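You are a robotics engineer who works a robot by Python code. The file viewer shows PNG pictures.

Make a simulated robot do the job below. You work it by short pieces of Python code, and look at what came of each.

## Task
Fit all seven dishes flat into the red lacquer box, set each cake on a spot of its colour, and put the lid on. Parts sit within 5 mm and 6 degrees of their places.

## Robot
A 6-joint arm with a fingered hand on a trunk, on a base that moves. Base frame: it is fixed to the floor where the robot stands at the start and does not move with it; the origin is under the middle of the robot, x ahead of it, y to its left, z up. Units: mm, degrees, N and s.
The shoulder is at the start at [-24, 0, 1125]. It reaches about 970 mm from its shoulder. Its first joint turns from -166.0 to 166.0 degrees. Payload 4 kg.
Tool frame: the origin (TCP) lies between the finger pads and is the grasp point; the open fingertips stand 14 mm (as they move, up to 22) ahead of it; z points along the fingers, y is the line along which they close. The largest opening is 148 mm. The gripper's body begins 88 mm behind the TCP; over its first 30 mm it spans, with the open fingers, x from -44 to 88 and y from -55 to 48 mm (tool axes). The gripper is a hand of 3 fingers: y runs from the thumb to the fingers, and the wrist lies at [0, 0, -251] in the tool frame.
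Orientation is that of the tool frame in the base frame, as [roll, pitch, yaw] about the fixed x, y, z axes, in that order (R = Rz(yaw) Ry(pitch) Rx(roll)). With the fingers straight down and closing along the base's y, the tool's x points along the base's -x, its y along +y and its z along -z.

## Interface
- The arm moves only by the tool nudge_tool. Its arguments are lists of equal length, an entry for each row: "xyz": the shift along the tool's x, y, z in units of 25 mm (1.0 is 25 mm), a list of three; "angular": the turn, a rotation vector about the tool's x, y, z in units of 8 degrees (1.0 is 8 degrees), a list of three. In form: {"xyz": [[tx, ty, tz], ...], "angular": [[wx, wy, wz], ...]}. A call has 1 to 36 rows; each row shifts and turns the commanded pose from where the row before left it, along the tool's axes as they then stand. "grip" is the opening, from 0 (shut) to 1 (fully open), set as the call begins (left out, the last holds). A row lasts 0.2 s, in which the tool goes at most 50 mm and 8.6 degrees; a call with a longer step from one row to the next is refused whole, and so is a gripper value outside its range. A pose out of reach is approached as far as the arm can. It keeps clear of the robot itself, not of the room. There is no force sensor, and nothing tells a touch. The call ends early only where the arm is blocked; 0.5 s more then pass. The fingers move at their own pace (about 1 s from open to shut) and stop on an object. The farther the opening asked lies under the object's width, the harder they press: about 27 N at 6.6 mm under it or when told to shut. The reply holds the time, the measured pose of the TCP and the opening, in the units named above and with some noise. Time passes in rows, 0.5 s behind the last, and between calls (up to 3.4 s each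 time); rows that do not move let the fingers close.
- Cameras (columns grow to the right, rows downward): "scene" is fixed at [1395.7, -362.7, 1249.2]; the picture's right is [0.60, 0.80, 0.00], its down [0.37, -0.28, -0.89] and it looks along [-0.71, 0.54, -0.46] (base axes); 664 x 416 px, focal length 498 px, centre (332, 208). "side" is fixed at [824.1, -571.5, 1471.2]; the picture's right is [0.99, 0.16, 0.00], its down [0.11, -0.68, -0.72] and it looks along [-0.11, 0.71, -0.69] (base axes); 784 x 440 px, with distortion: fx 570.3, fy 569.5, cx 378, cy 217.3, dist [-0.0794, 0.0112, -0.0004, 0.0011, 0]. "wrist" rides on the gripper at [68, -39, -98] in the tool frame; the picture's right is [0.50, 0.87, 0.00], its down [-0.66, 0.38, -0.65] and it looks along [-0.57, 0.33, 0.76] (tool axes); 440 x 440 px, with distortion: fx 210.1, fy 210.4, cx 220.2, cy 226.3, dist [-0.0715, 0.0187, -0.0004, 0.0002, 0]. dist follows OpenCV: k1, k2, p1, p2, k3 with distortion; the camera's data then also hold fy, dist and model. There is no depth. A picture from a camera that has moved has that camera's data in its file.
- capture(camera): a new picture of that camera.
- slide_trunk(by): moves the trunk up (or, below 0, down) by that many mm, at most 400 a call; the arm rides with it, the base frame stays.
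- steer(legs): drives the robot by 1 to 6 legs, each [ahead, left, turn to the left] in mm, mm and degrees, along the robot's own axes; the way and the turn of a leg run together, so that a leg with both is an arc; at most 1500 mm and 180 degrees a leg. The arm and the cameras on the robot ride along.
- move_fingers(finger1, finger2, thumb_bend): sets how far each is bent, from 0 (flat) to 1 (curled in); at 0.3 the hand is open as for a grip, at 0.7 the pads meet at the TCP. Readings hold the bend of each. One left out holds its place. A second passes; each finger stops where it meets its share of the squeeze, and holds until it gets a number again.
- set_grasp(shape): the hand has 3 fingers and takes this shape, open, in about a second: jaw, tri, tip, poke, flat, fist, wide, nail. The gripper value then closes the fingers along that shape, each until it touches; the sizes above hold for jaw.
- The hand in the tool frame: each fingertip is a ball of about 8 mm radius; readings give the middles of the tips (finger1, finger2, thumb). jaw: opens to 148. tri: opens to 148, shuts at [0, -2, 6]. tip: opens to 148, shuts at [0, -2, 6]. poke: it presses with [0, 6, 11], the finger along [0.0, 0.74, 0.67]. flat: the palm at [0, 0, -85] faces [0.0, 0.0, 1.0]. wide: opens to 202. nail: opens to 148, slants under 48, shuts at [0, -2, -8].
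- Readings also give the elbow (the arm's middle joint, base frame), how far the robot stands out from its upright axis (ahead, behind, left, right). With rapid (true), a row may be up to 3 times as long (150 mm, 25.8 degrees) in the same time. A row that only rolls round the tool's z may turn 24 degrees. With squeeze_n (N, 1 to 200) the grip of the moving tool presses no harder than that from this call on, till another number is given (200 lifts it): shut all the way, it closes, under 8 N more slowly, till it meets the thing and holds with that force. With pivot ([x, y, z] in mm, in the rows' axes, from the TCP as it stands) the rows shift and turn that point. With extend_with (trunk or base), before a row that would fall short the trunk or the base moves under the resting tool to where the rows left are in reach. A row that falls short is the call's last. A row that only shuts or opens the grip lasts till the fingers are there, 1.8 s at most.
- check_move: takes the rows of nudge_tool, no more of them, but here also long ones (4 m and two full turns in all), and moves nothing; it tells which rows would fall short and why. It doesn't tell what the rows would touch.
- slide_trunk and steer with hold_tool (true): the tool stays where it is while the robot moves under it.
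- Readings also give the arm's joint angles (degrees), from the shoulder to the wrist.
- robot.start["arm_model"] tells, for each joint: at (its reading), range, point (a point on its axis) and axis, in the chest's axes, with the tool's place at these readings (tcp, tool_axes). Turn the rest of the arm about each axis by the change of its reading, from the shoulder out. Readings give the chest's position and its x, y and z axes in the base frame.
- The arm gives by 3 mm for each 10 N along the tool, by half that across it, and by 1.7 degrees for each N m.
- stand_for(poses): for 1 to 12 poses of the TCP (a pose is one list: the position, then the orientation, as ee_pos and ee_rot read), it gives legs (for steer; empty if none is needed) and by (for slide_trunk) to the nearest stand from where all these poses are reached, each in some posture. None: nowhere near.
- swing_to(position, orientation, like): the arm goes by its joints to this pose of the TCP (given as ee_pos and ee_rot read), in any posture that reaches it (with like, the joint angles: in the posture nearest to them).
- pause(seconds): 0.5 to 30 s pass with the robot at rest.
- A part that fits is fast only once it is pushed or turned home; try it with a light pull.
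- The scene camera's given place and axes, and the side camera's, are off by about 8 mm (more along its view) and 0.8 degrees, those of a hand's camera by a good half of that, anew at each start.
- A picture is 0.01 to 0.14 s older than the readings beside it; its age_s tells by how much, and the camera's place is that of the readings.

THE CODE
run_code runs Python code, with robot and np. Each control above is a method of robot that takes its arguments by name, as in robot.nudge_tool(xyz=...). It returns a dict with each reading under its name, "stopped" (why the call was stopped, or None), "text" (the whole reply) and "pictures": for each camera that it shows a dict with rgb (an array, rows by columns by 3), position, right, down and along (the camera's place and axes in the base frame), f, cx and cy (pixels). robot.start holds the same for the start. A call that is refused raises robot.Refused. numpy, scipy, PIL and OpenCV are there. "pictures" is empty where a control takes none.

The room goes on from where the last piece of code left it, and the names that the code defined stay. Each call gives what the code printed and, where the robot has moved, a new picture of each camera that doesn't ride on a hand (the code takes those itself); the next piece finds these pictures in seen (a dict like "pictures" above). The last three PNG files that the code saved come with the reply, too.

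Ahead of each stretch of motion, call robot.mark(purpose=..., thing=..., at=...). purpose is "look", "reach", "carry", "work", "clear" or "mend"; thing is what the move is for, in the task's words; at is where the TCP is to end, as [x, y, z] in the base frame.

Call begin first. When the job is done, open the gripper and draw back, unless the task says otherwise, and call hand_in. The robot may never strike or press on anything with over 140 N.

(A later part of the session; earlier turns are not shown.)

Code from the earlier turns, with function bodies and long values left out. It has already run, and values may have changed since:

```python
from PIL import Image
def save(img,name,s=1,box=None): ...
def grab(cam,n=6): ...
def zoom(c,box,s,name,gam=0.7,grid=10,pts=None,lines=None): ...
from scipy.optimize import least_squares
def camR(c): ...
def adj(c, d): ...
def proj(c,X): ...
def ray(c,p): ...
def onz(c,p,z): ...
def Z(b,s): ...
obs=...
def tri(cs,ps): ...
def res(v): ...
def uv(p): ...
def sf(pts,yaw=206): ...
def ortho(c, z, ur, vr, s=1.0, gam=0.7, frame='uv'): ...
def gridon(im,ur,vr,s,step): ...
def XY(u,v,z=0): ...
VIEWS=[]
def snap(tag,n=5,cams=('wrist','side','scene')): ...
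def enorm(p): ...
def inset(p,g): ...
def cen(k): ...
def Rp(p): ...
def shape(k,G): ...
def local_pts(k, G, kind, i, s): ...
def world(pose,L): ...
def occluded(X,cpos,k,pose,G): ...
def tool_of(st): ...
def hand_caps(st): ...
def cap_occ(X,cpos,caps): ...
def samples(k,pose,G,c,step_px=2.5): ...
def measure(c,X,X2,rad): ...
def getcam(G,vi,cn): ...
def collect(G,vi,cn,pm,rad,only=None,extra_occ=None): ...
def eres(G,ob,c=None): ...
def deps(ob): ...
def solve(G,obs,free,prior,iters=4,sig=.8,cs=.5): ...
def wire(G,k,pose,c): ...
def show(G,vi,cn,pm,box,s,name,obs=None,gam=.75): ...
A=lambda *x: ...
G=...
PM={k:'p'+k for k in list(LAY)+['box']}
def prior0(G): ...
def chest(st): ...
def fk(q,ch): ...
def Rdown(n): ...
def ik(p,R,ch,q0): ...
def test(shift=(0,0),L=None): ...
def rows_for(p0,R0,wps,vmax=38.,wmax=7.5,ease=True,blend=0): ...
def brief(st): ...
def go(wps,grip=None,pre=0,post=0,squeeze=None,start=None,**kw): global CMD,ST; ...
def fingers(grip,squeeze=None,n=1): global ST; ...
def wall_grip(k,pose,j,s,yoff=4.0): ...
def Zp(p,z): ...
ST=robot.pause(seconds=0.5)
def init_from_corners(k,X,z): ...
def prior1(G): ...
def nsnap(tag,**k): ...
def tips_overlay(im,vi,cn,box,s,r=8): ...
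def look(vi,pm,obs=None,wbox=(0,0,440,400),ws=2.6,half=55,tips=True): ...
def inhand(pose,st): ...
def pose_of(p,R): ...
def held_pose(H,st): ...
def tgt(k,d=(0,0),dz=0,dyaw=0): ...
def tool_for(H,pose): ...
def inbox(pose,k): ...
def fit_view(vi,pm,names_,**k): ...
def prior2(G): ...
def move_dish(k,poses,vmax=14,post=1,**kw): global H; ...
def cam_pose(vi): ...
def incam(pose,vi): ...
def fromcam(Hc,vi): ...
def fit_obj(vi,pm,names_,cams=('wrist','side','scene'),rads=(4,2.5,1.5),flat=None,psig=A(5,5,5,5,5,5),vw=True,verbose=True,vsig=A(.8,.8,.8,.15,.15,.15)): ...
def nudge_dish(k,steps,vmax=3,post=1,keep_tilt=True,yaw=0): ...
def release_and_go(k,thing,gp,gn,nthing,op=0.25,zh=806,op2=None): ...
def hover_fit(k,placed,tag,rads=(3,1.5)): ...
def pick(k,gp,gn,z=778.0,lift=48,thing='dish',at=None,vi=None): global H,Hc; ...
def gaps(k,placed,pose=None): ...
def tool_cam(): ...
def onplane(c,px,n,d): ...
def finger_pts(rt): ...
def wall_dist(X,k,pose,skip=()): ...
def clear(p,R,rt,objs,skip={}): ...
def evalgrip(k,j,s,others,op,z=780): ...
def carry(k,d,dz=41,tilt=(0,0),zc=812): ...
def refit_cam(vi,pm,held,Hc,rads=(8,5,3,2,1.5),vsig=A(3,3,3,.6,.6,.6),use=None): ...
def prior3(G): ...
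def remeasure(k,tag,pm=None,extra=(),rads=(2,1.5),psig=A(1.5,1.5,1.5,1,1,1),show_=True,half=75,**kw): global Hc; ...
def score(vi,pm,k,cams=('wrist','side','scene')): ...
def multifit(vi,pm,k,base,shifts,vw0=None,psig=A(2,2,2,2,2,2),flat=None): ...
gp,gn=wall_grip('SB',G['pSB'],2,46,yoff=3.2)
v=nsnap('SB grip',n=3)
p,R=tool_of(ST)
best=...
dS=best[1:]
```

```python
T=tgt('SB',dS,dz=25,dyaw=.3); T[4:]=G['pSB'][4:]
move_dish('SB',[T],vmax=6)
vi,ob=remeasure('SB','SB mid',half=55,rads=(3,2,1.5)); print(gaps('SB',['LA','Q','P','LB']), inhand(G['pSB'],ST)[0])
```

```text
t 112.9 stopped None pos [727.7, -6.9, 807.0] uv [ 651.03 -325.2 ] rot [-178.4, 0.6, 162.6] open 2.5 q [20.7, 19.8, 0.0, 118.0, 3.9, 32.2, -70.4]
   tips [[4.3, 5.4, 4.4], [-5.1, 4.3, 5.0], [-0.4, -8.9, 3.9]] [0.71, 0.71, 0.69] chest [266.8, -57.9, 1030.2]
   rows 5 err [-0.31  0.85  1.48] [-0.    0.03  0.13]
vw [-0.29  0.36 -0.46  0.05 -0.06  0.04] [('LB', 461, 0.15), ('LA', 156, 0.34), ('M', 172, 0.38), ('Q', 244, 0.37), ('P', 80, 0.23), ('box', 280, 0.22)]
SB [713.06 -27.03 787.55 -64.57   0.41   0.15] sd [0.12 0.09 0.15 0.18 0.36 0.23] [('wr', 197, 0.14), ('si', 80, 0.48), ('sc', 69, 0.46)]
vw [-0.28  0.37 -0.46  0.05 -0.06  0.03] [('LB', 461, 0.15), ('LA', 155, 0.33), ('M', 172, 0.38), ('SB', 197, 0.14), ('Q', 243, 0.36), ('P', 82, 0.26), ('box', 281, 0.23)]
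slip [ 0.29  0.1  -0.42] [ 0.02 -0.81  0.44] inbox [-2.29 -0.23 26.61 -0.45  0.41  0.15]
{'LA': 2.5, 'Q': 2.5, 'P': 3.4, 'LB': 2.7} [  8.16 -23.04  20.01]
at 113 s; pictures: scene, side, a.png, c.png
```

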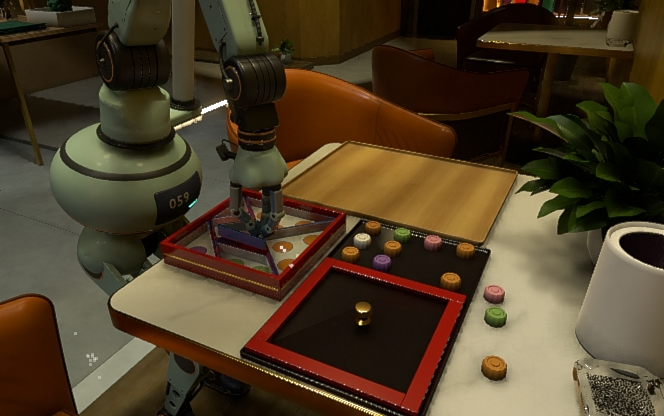

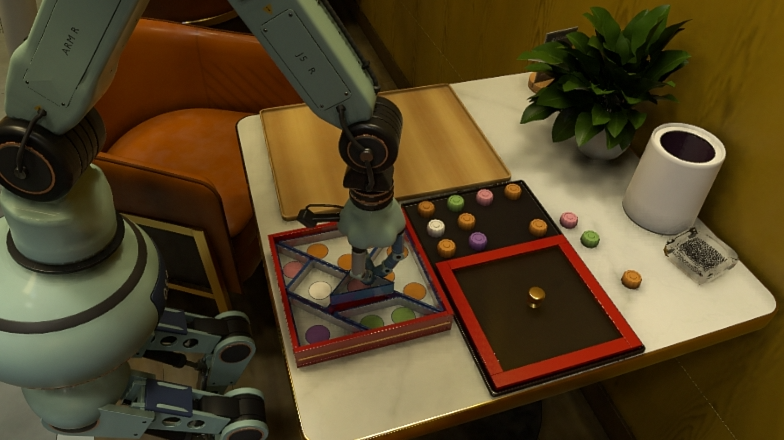

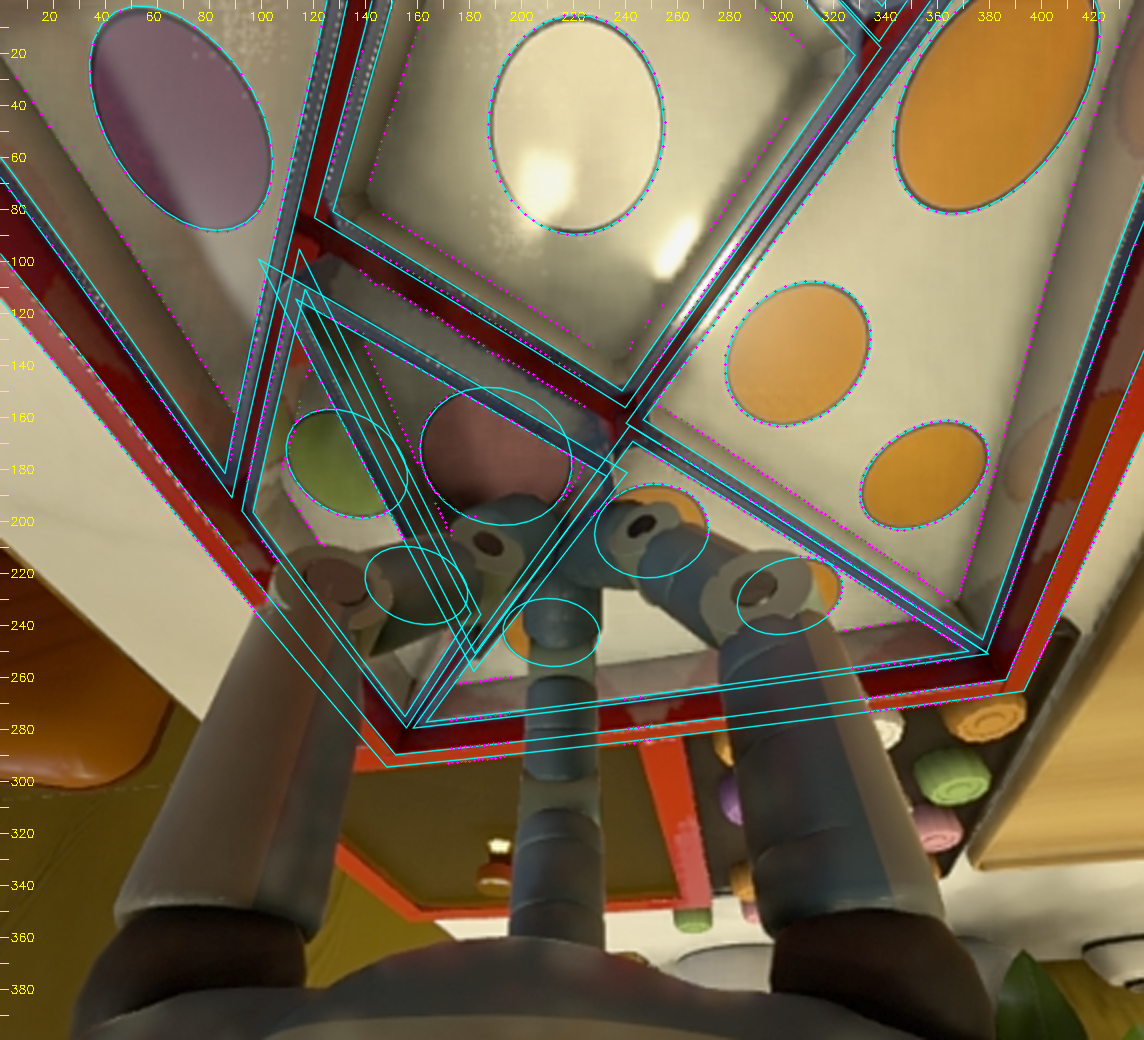

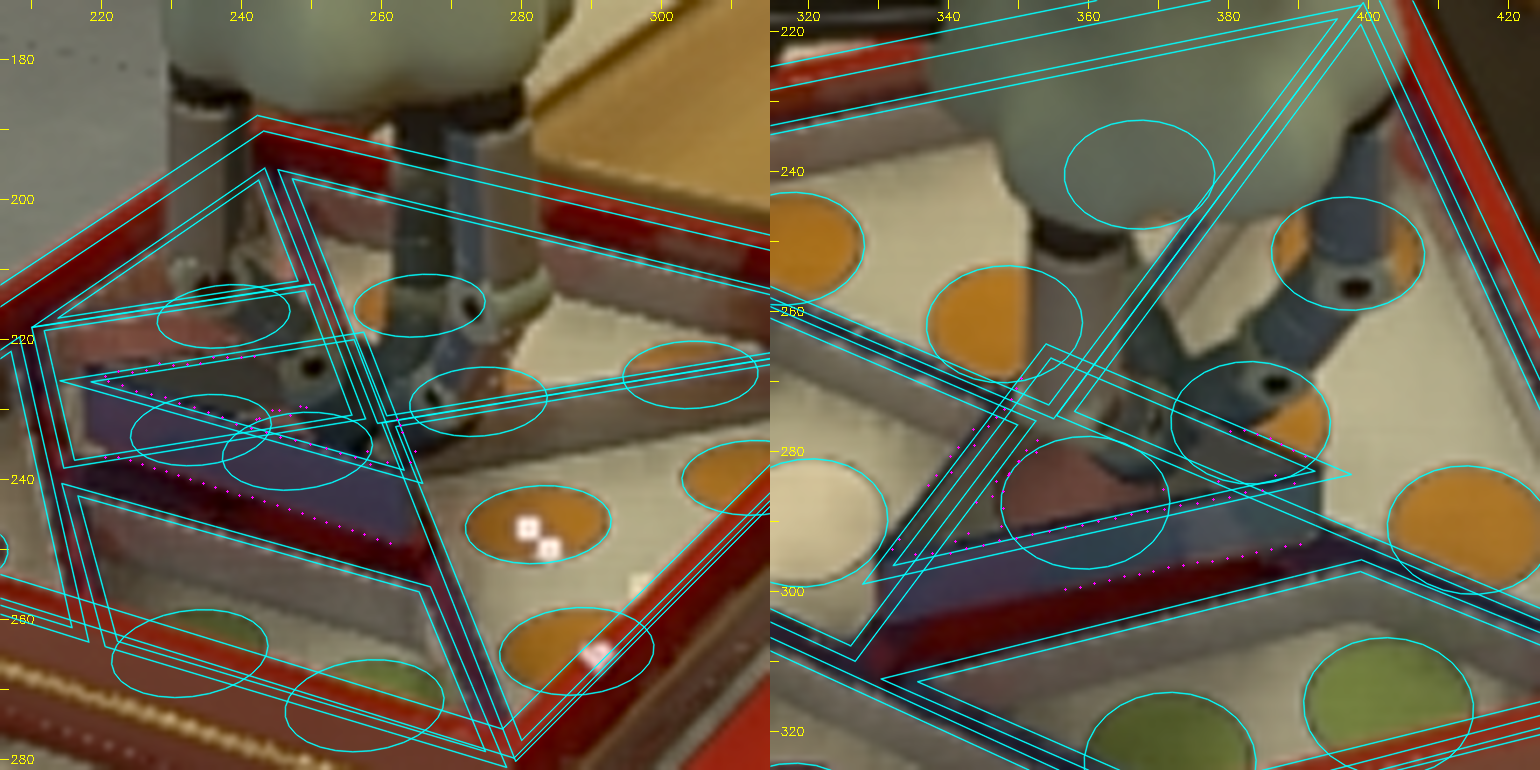

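```python
base=G['pSB'].copy(); vw0=G['vw%d'%vi].copy(); res_=[]
for dt in [(0,0,0),(0,3,1),(0,-3,0),(3,0,0),(-3,0,1),(-2,2,1.5),(-4,4,2)]:
    G['pSB']=base+A(0,0,dt[2],0,dt[0],dt[1]); G['vw%d'%vi]=vw0.copy()
    ob=fit_obj(vi,PM,['SB'],rads=(4.5,3,2,1.5),psig=A(3,3,3,3,4,4),verbose=False)
    s=[round(score(vi,PM,'SB',(c,))) for c in('wrist','side','scene')]; print(dt,s,inbox(G['pSB'],'SB')); res_.append((sum(s),G['pSB'].copy(),G['vw%d'%vi].copy()))
b=max(res_,key=lambda x:x[0]); G['pSB'],G['vw%d'%vi]=b[1],b[2]
pm1={'SB':'pSB'}
a=np.hstack([zoom(VIEWS[vi]['side'],(320,255,405,315),9,None),show(G,vi,'side',pm1,(320,255,405,315),9,None)])
b_=np.hstack([zoom(VIEWS[vi]['scene'],(200,205,285,265),9,None),show(G,vi,'scene',pm1,(200,205,285,265),9,None)])
Image.fromarray(np.vstack([a,b_])).save('c.png')
a=np.hstack([zoom(VIEWS[vi]['wrist'],(80,80,260,270),4,None),show(G,vi,'wrist',pm1,(80,80,260,270),4,None)]);Image.fromarray(a).save('a.png')
```

```text
(0, 0, 0) [117, 66, 42] [-2.61 -0.48 27.42 -1.25 -1.38  0.71]
(0, 3, 1) [116, 67, 42] [-2.61 -0.52 27.43 -1.26 -1.42  0.77]
(0, -3, 0) [117, 67, 42] [-2.6  -0.47 27.42 -1.27 -1.47  0.69]
(3, 0, 0) [120, 47, 45] [-2.57 -0.47 27.22 -0.98 -0.71  0.56]
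(-3, 0, 1) [116, 69, 41] [-2.62 -0.49 27.44 -1.31 -1.58  0.76]
(-2, 2, 1.5) [116, 69, 41] [-2.6  -0.47 27.43 -1.35 -1.64  0.77]
(-4, 4, 2) [116, 70, 42] [-2.61 -0.49 27.45 -1.33 -1.65  0.8 ]
at 113 s; pictures: c.png, a.png
```

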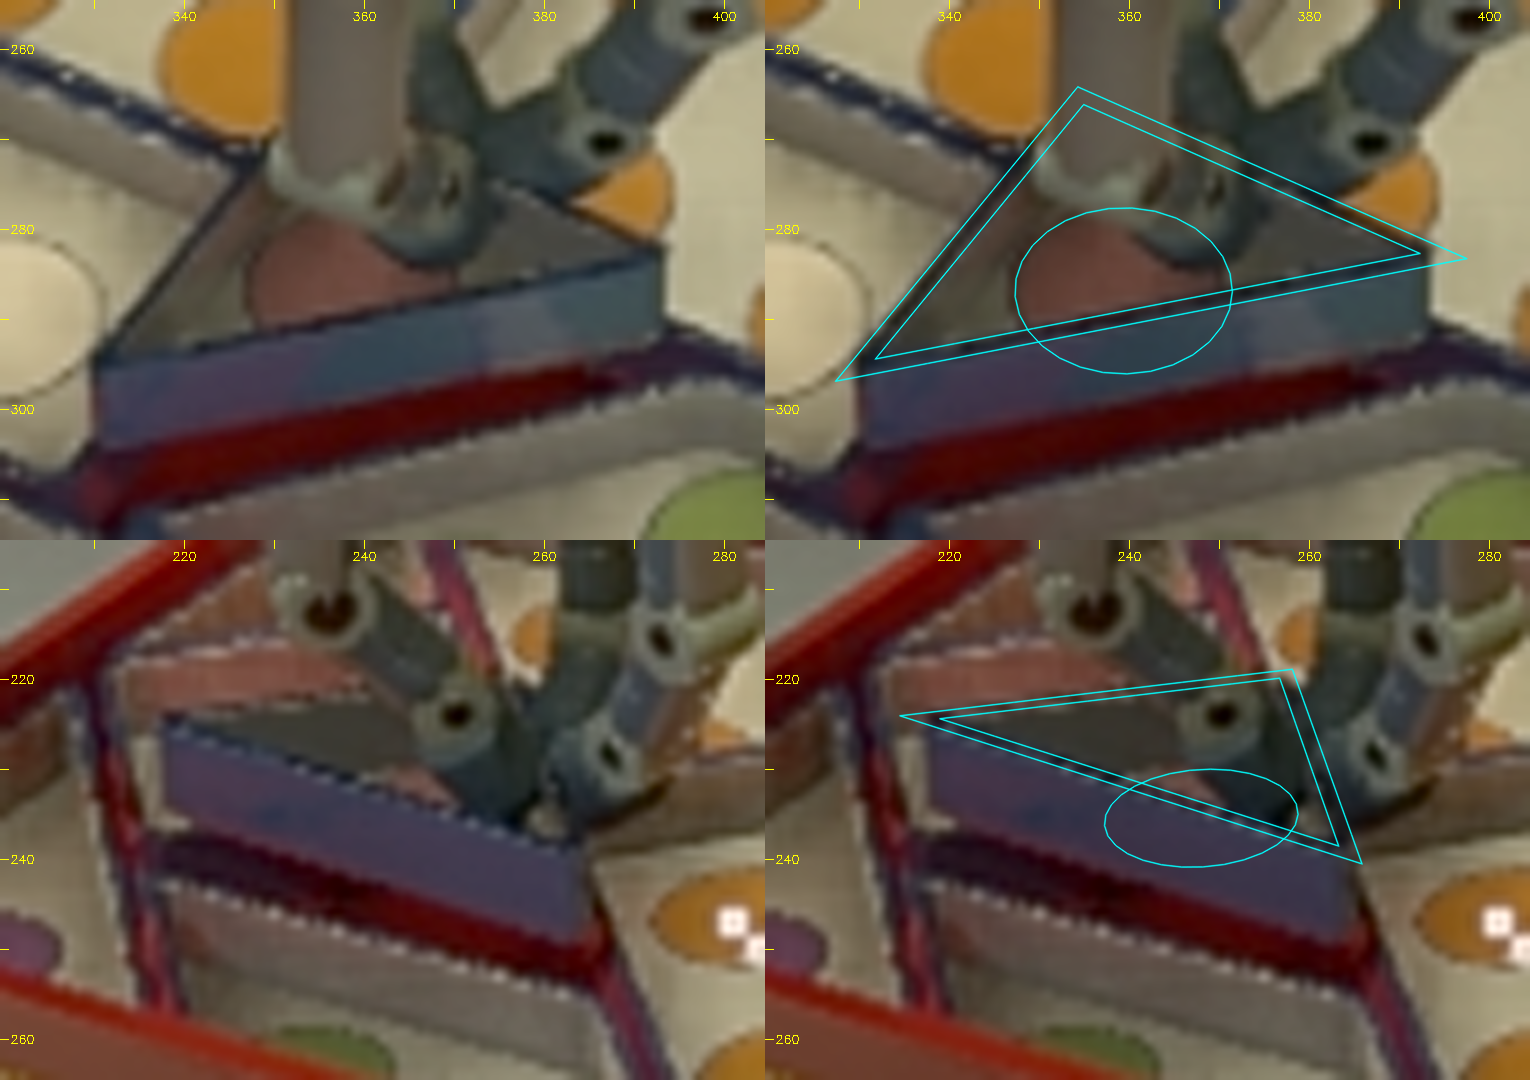

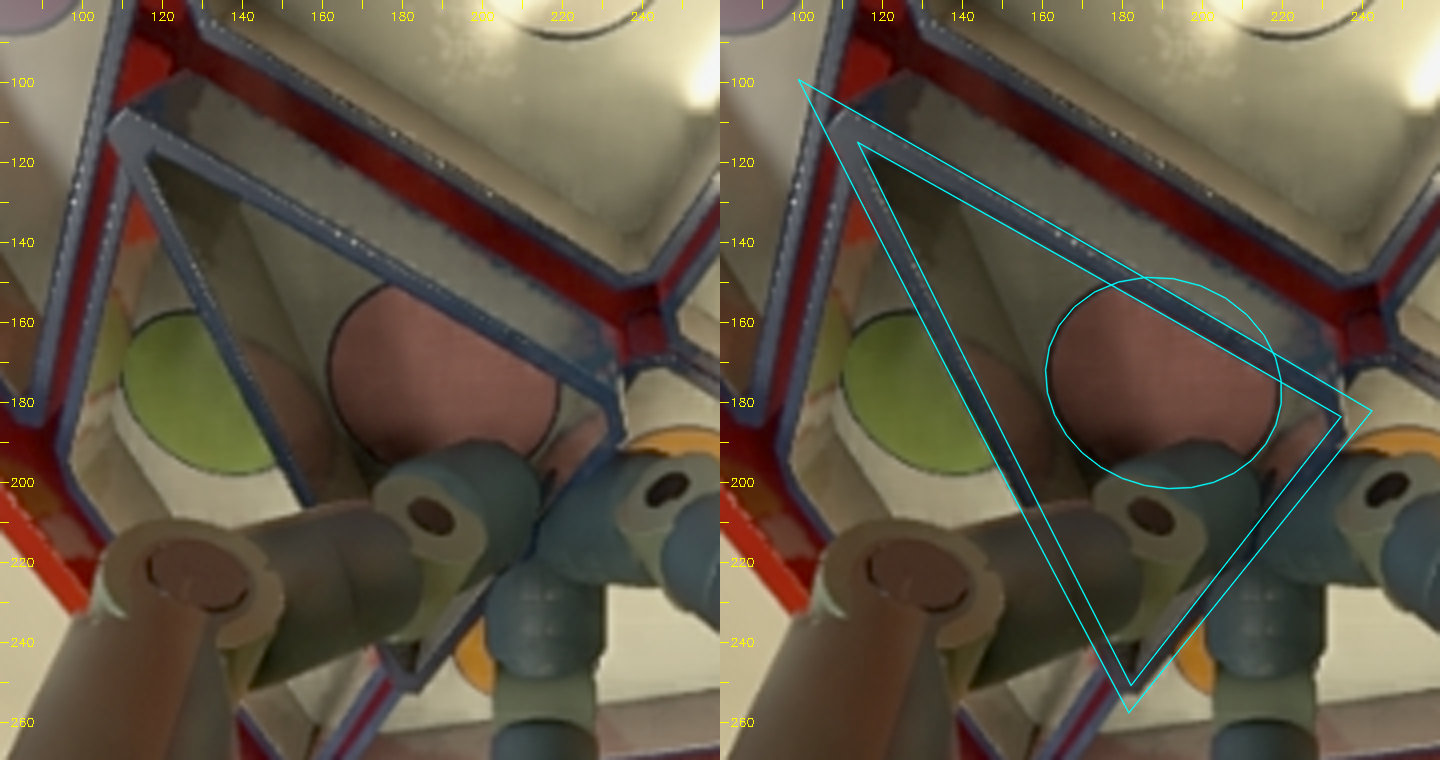

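```python
Hc=incam(G['pSB'],vi); print(gaps('SB',['LA','Q','P']))
T1=tgt('SB',(-1.6,-.3),dz=23.5,dyaw=0);T2=tgt('SB',(-1.6,-.3),dz=13.0,dyaw=0);T1[4:]=T2[4:]=(-.5,.3)
move_dish('SB',[T1,T2],vmax=4,wmax=1)
vi,ob=remeasure('SB','SB low',half=55,rads=(3,2,1.5),psig=A(2,2,2,2,2,2)); print(gaps('SB',['LA','Q','P','LB']), inhand(G['pSB'],ST)[0])
```

```text
{'LA': 2.1, 'Q': 1.3, 'P': 2.9}
t 114.8 stopped None pos [728.1, -8.3, 794.8] uv [ 650.77 -326.64] rot [-179.6, 1.1, 163.9] open 2.7 q [21.1, 21.1, 0.0, 118.9, 6.4, 29.2, -74.3]
   tips [[4.1, 5.1, 4.0], [-6.0, 2.7, 5.6], [-0.4, -8.9, 3.9]] [0.71, 0.71, 0.69] chest [266.7, -57.9, 1030.2]
   rows 7 err [ 0.41 -0.53  1.73] [-0.16 -0.35 -0.02]
vw [-0.29 -0.86 -0.44  0.1  -0.07  0.08] [('LB', 453, 0.15), ('LA', 151, 0.3), ('M', 159, 0.34), ('Q', 271, 0.34), ('P', 106, 0.26), ('box', 263, 0.2)]
SB [712.   -26.7  775.43 -63.99   0.05   1.72] sd [0.18 0.1  0.19 0.24 0.52 0.33] [('wr', 118, 0.25), ('si', 71, 0.38), ('sc', 42, 0.42)]
vw [-0.27 -0.88 -0.44  0.09 -0.07  0.08] [('LB', 453, 0.15), ('LA', 151, 0.29), ('M', 159, 0.31), ('SB', 118, 0.25), ('Q', 266, 0.35), ('P', 106, 0.26), ('box', 263, 0.21)]
slip [ 0.45 -0.78 -1.49] [1.52 0.94 0.58] inbox [-3.05 -1.04 14.48  0.13  0.05  1.72]
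{'LA': 2.4, 'Q': 1.4, 'P': 4.6, 'LB': 1.9} [ 10.73 -22.01  19.33]
at 115 s; pictures: scene, side, a.png, c.png
```

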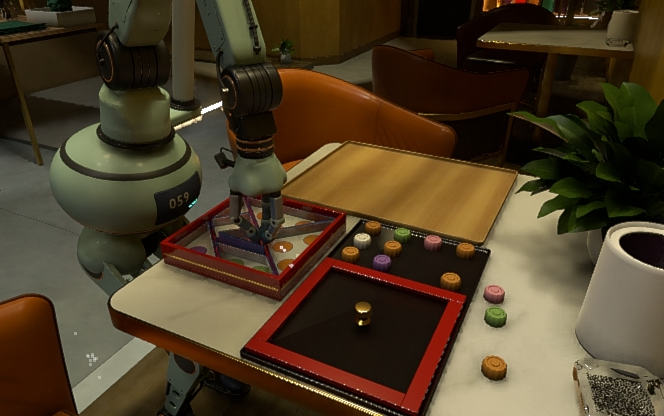

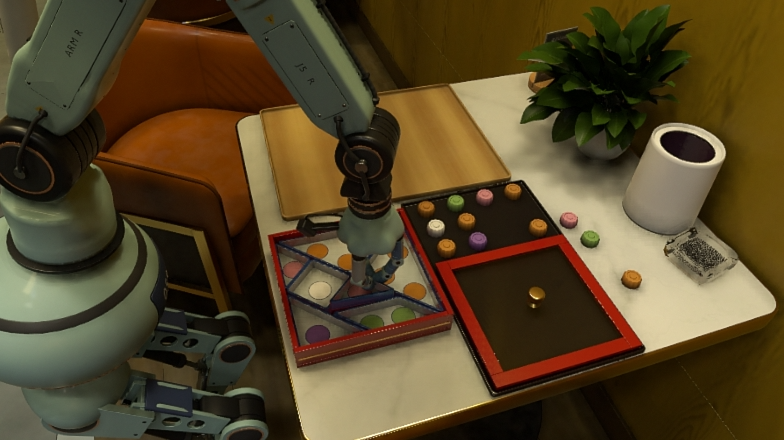

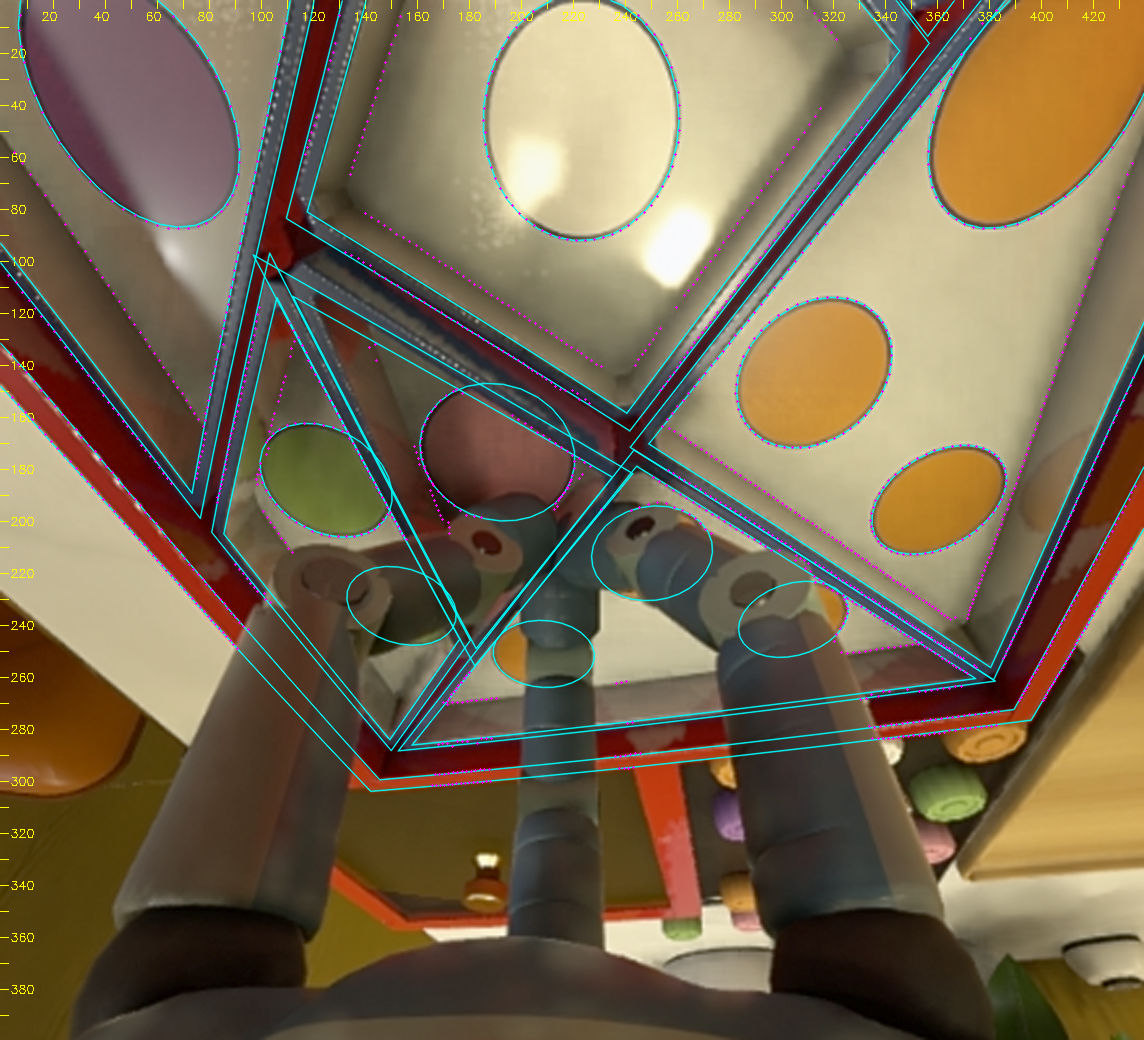

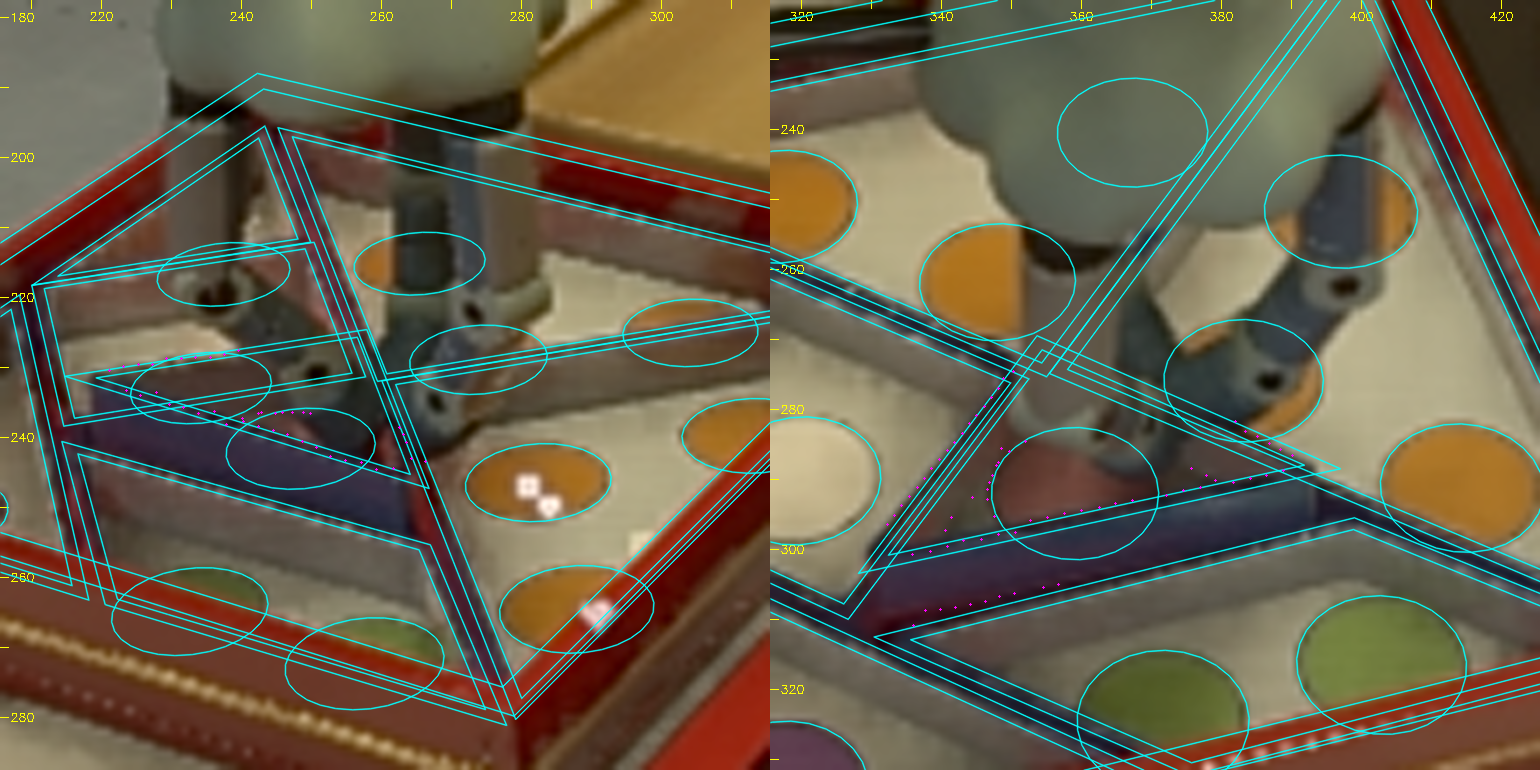

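```python
base=G['pSB'].copy(); vw0=G['vw%d'%vi].copy(); res_=[]
for dt in [(0,0,0,0,0,0),(1.5,0,-1,0,0,-1.5),(1,-1.5,-1,-1,-1,-1),(-1,1,0,0,-1,-1),(0,0,1,-1,-2,0),(2,-1,0,0,-1,-1.5),(1,1,0,-1,-1,-1)]:
    G['pSB']=base+A(*dt); G['vw%d'%vi]=vw0.copy()
    ob=fit_obj(vi,PM,['SB'],rads=(3,2,1.5),psig=A(3,3,3,3,4,4),verbose=False)
    s=[round(score(vi,PM,'SB',(c,))) for c in('wrist','side','scene')]; print(dt,s,inbox(G['pSB'],'SB')); res_.append((sum(s),G['pSB'].copy(),G['vw%d'%vi].copy()))
b=max(res_,key=lambda x:x[0]); G['pSB'],G['vw%d'%vi]=b[1],b[2]; print(gaps('SB',['LA','Q','P']))
a=np.hstack([zoom(VIEWS[vi]['side'],(320,260,405,320),9,None),show(G,vi,'side',pm1,(320,260,405,320),9,None)])
b_=np.hstack([zoom(VIEWS[vi]['scene'],(200,205,285,265),9,None),show(G,vi,'scene',pm1,(200,205,285,265),9,None)])
Image.fromarray(np.vstack([a,b_])).save('c.png')
a=np.hstack([zoom(VIEWS[vi]['wrist'],(80,80,260,270),4,None,gam=.6),show(G,vi,'wrist',pm1,(80,80,260,270),4,None,gam=.6)]);Image.fromarray(a).save('a.png')
```

```text
(0, 0, 0, 0, 0, 0) [62, 51, 18] [-3.12 -1.26 14.7  -0.43 -0.79  2.29]
(1.5, 0, -1, 0, 0, -1.5) [66, 33, 21] [-3.01 -1.01 14.27  0.3   0.86  1.79]
(1, -1.5, -1, -1, -1, -1) [58, 30, 26] [-2.6  -1.52 13.89 -0.18  0.14  1.85]
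(-1, 1, 0, 0, -1, -1) [101, 50, 22] [-3.23 -0.88 14.42 -2.74  0.75  0.54]
(0, 0, 1, -1, -2, 0) [62, 51, 19] [-3.09 -1.25 14.71 -0.47 -0.77  2.17]
(2, -1, 0, 0, -1, -1.5) [60, 38, 25] [-1.72  0.24 13.   -0.32 -4.65  1.38]
(1, 1, 0, -1, -1, -1) [101, 51, 22] [-3.21 -0.88 14.5  -2.72  0.78  0.44]
{'LA': 1.5, 'Q': -0.6, 'P': 2.4}
at 115 s; pictures: c.png, a.png
```

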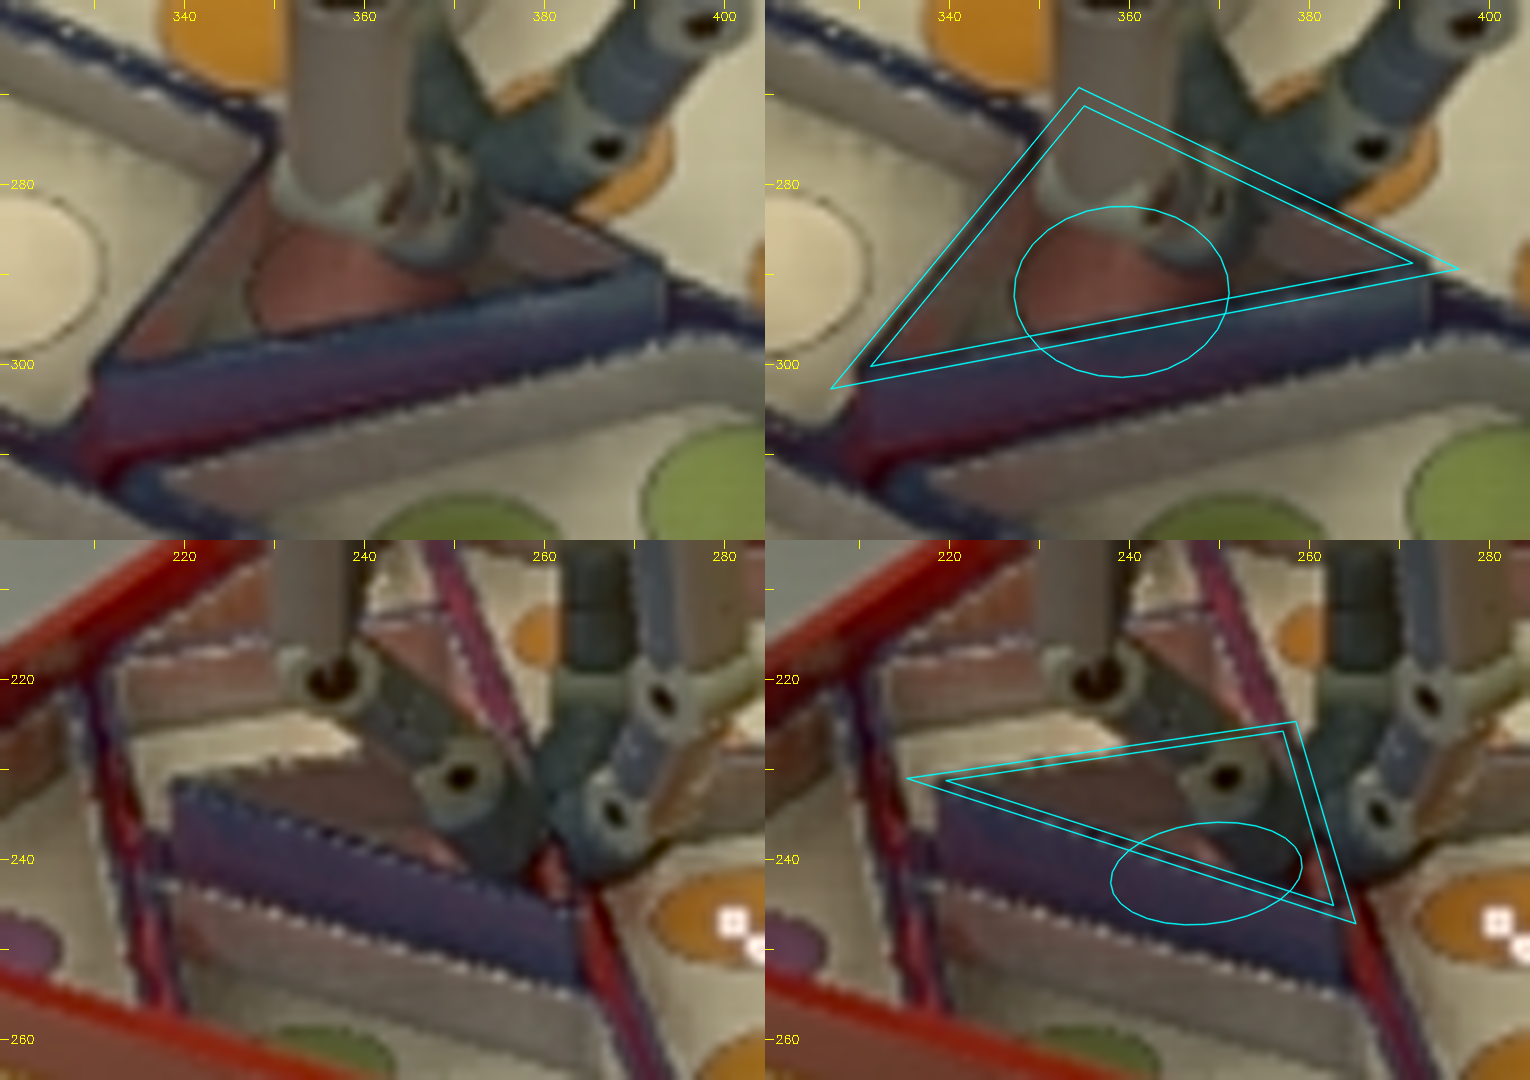

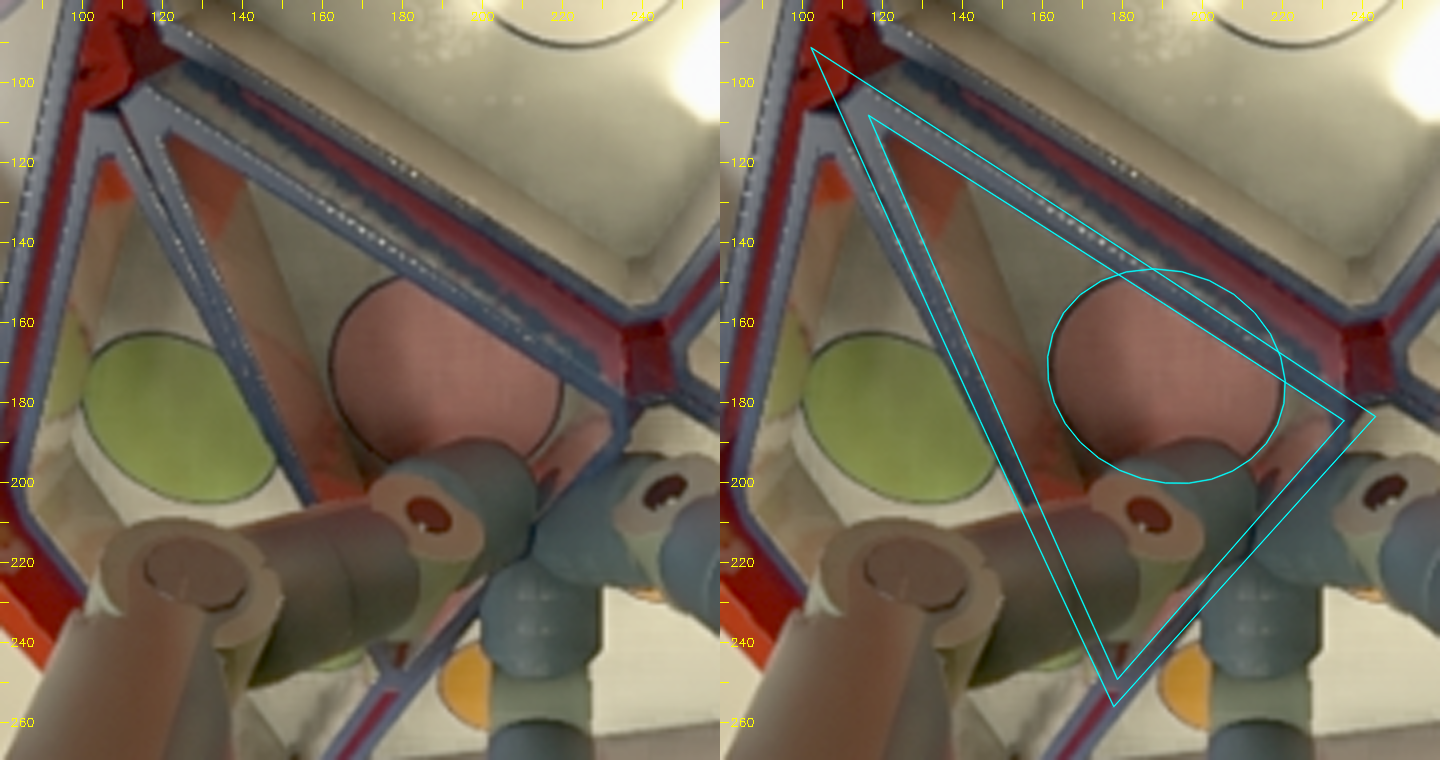

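```python
Hc=incam(G['pSB'],vi)
T=tgt('SB',(-1.6,-.2),dz=12.2,dyaw=-.3); T[4:]=G['pSB'][4:]
move_dish('SB',[T],vmax=2,wmax=1.5)
p,R=tool_of(ST)
robot.mark(purpose='clear',thing='last small triangle dish',at=Zp(p,826).tolist())
fingers(0.12)
vi=nsnap('SB released'); G['pSB']=tgt('SB',(-1.6,-.2))
refit_cam(vi,PM,None,None,rads=(6,3,1.5),vsig=A(1.5,1.5,1.5,.25,.25,.25),use=['LB','LA','M','Q','box'])
multifit(vi,PM,'SB',G['pSB'].copy(),[(0,0,0),(1.5,0,0),(0,1.5,0),(-1.5,0,0),(0,-1.5,0)],vw0=G['vw%d'%vi].copy(),psig=A(2,2,1,2,1,1))
print(inbox(G['pSB'],'SB')); look(vi,PM,None,half=55,tips=False)
```

```text
t 116.1 stopped None pos [728.5, -9.1, 793.4] uv [ 650.78 -327.53] rot [-180.0, 0.9, 166.2] open 2.7 q [21.5, 21.3, 0.0, 118.7, 7.5, 29.2, -77.9]
   tips [[4.8, 4.8, 4.6], [-4.7, 4.2, 5.7], [-0.4, -8.9, 3.9]] [0.71, 0.71, 0.69] chest [266.6, -58.0, 1030.2]
   rows 4 err [-0.12 -0.3   0.88] [ 0.42  0.13 -0.12]
t 117.4 stopped None pos [728.1, -9.3, 793.7] uv [ 650.34 -327.54] rot [-180.0, 0.9, 166.2] open 17.4 q [21.6, 21.3, 0.0, 118.7, 7.5, 29.4, -78.0]
   tips [[12.5, 6.8, 4.7], [-13.4, 7.9, 5.2], [0.8, -16.7, 6.1]] [0.67, 0.67, 0.66] chest [266.4, -58.0, 1030.2]
vw [-0.41  0.84 -0.17  0.05 -0.05  0.03] [('LB', 404, 0.16), ('LA', 130, 0.27), ('M', 160, 0.36), ('Q', 275, 0.28), ('box', 253, 0.2)]
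(0, 0, 0) 120 [713.97 -27.66 760.35 -63.56  -0.06  -1.07]
(1.5, 0, 0) 127 [714.8  -27.93 760.83 -64.69   0.42  -0.64]
(0, 1.5, 0) 133 [713.51 -26.89 759.58 -62.08  -0.58  -0.62]
(-1.5, 0, 0) 119 [713.08 -27.79 759.87 -62.91  -0.5   -0.79]
(0, -1.5, 0) 117 [713.81 -28.97 760.91 -63.55  -0.11  -1.15]
[-2.22  0.24 -1.37  2.04 -0.58 -0.62]
at 117 s; pictures: scene, side, a.png, c.png
```

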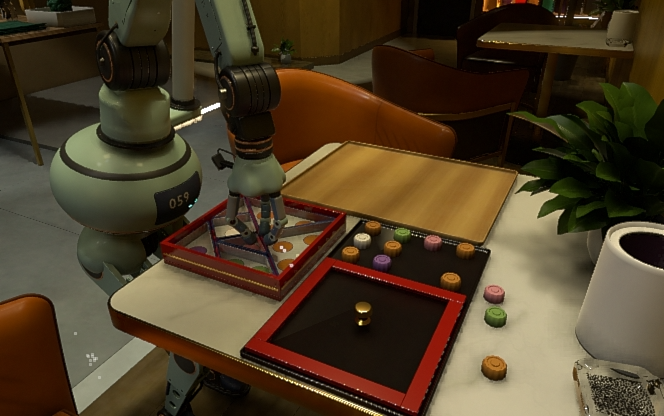

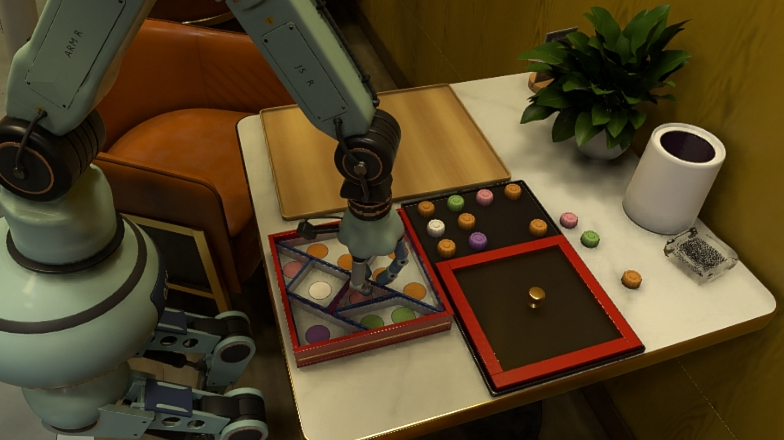

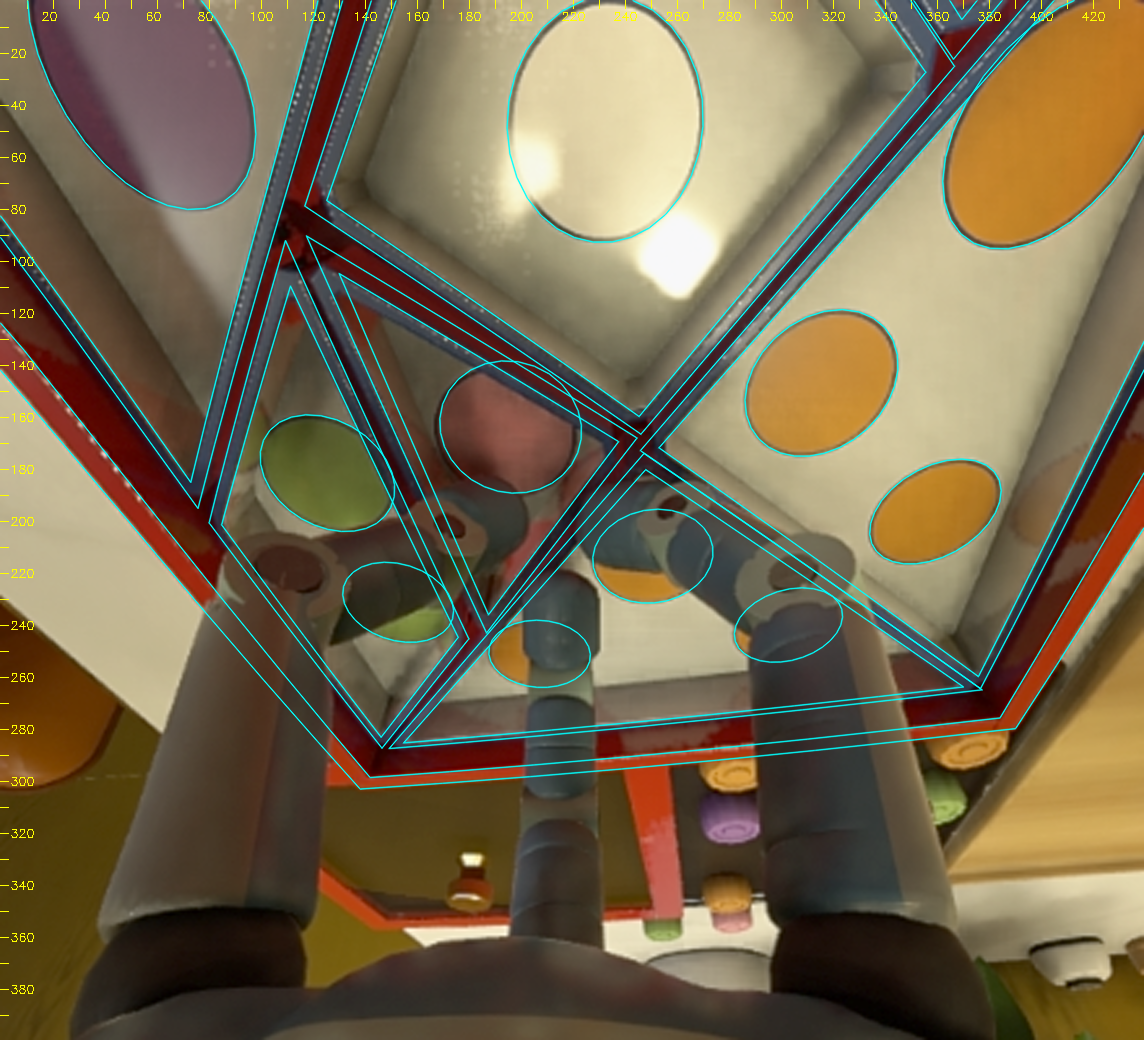

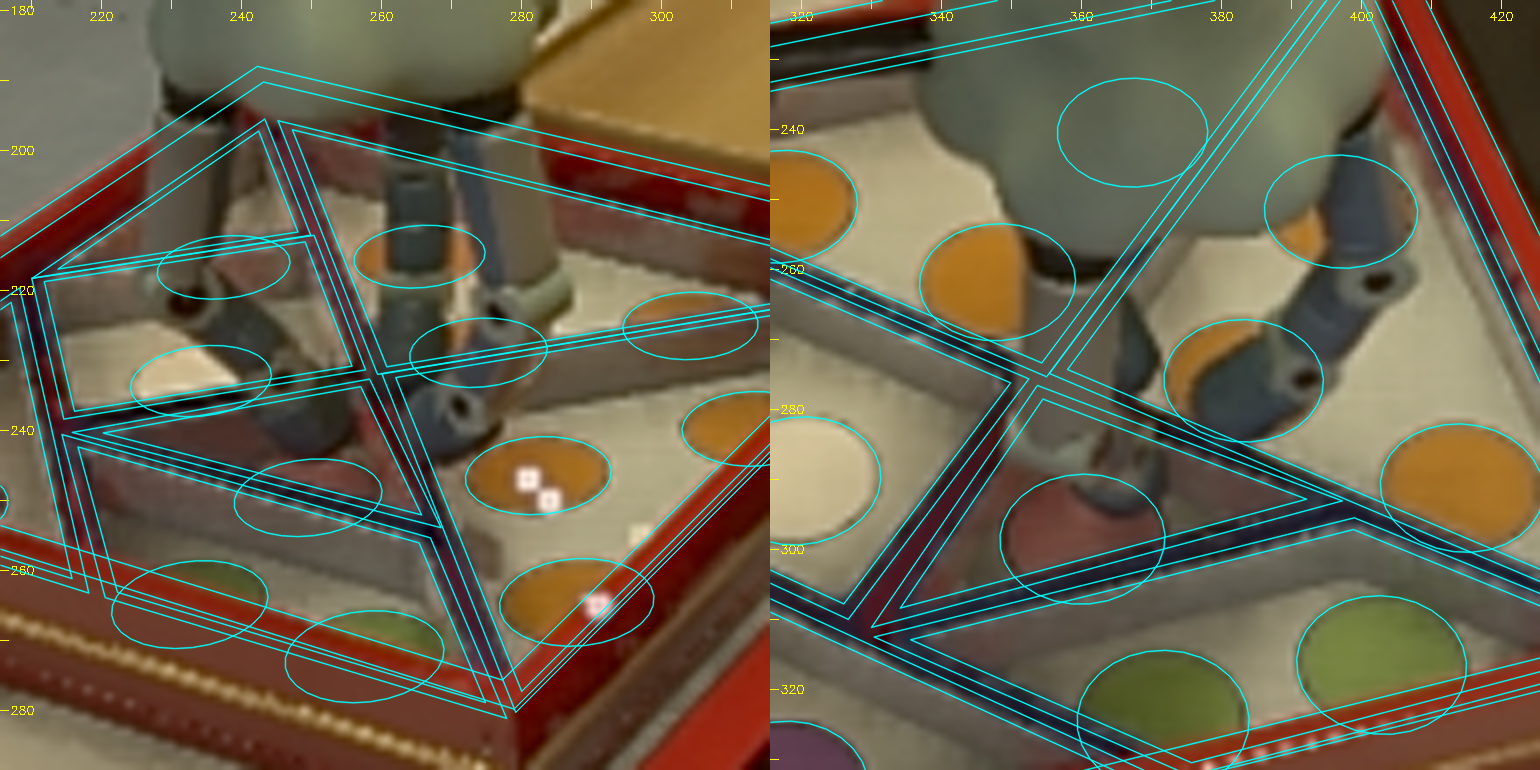

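```python
CK=['o1','g1','p1','o2','w1','o3','o4','v1','o5','p2','g2','o6']
cake={}
Sg=getcam(G,0,'side');Cg=getcam(G,0,'scene')
for n in CK:
    X=tri([Sg,Cg],[obs[n]['s'],obs[n]['c']]); cake[n]=X; print(n,X,uv(X))
def cyl_sil(c,x,y,zb_,zt_,rb,rt,n=40):
    ph=np.arctan2(c['position'][1]-y,c['position'][0]-x); d=np.hypot(c['position'][1]-y,c['position'][0]-x); a0=np.arccos(min(rb/d,1))
    a=ph+np.linspace(-a0*.85,a0*.85,n//2); b=ph+np.pi+np.linspace(-(np.pi-a0)*.88,(np.pi-a0)*.88,n//2)
    return a,b
def cyl_pts(x,y,zb_,zt_,rb,rt,a,b):
    return np.vstack([np.c_[x+rb*np.cos(a),y+rb*np.sin(a),np.full(len(a),zb_)],np.c_[x+rt*np.cos(b),y+rt*np.sin(b),np.full(len(b),zt_)]])
zb0={n:(752.2 if n in('p2','g2','o6') else 757.) for n in CK}
Q_=dict(rb=15.,rt=14.5,h=15.,ztray=757.,ztab=752.2)
cv=[(0,'side'),(0,'scene'),(16,'wrist'),(17,'wrist'),(18,'wrist'),(1,'wrist'),(2,'wrist'),(19,'wrist')]
x0=np.r_[15,14.5,15,757,752.2,np.array([cake[n][:2] for n in CK]).ravel()]
def unpack(x,i): 
    zb_=x[4] if CK[i] in('p2','g2','o6') else x[3]; return x[5+2*i],x[6+2*i],zb_,zb_+x[2],x[0],x[1]
for rad in(3,2,1.5,1.5):
    M_=[]
    for v,cn in cv:
        c=getcam(G,v,cn); caps,_=hand_caps(VIEWS[v]['state'])
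        for i,n in enumerate(CK):
            if cn=='wrist' and (v>2 and n!='o1' or v<=2 and n not in('o1','g1','p1','o2','w1','v1')) : continue
            u_=unpack(x0,i); a,b=cyl_sil(c,*u_); X=cyl_pts(*u_,a,b);X2=cyl_pts(*u_,a+1e-3,b+1e-3)
            m,nn,ok,bb=measure(c,X,X2,rad*(1.5 if v>2 else 1)); ok&=~cap_occ(X,c['position'],caps)&~occluded(X,c['position'],'box',G['pbox'],G)
            M_.append((c,i,a,b,m,nn,ok))
    f=lambda x:np.concatenate([((proj(c,cyl_pts(*unpack(x,i),a,b))-m)*nn).sum(1)[ok] for c,i,a,b,m,nn,ok in M_])
    o=least_squares(f,x0,loss='cauchy',f_scale=.5); x0=o.x; print(x0[:5],np.median(np.abs(o.fun)))
for i,n in enumerate(CK):
    u_=unpack(x0,i); cake[n]=A(u_[0],u_[1],u_[2]); print(n,cake[n],uv(cake[n]))
CKD=dict(r=x0[0],rt=x0[1],h=x0[2])
def cake_lines(c,names_,pos=None):
    L=[];a=np.linspace(0,2*np.pi,30)
    for n in names_:
        p=(pos or cake)[n]
        if ((p-c['position'])@camR(c))[2]<20: continue
        L+=[proj(c,np.c_[p[0]+r*np.cos(a),p[1]+r*np.sin(a),np.full(30,p[2]+z)]) for r,z in((CKD['r'],0),(CKD['rt'],CKD['h']))]
    return L
zoom(Sg,(405,170,650,300),6,'a.png',lines=cake_lines(Sg,CK))
c=getcam(G,18,'wrist');c2=getcam(G,17,'wrist')
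Image.fromarray(np.hstack([zoom(c,(340,20,440,120),7,None),zoom(c,(340,20,440,120),7,None,lines=cake_lines(c,['o1']))])).save('b.png')
```

```text
o1 [794.14 190.78 772.99] [ 797.4  -176.65]
g1 [845.76 216.2  773.09] [ 854.94 -176.44]
p1 [897.88 241.16 772.75] [ 912.73 -176.85]
o2 [950.24 266.41 772.04] [ 970.86 -177.12]
w1 [815.69 145.99 772.91] [ 797.14 -226.36]
o3 [868.02 171.02 772.45] [ 855.14 -226.81]
o4 [837.35 101.05 773.2 ] [ 796.9  -276.25]
v1 [889.39 126.06 772.74] [ 854.64 -276.58]
o5 [993.85 177.16 772.75] [ 970.93 -276.45]
p2 [1052.15  211.36  765.89] [1038.32 -271.27]
g2 [1085.52  169.47  766.43] [1049.95 -323.55]
o6 [1144.96   86.29  765.37] [1066.91 -424.36]
[ 14.13  13.67  15.25 757.91 751.06] 0.18876910400251812
[ 13.83  13.64  15.55 757.69 750.63] 0.18585798642711318
[ 13.96  13.56  15.54 757.77 750.78] 0.17290683724029965
[ 14.02  13.57  15.46 757.84 750.82] 0.17720139337402202
o1 [794.13 190.59 757.84] [ 797.31 -176.82]
g1 [846.71 215.66 757.84] [ 855.56 -177.34]
p1 [898.83 240.72 757.84] [ 913.39 -177.67]
o2 [951.04 266.06 757.84] [ 971.43 -177.77]
w1 [816.4  144.83 757.84] [ 797.27 -227.71]
o3 [868.66 170.63 757.84] [ 855.55 -227.43]
o4 [838.4   99.88 757.84] [ 797.33 -277.76]
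v1 [890.51 125.69 757.84] [ 855.48 -277.41]
o5 [995.25 175.98 757.84] [ 971.66 -278.12]
p2 [1052.81  211.34  750.82] [1038.9  -271.57]
g2 [1086.51  168.93  750.82] [1050.61 -324.46]
o6 [1145.8    85.58  750.82] [1067.35 -425.37]
at 117 s; pictures: a.png, b.png
```

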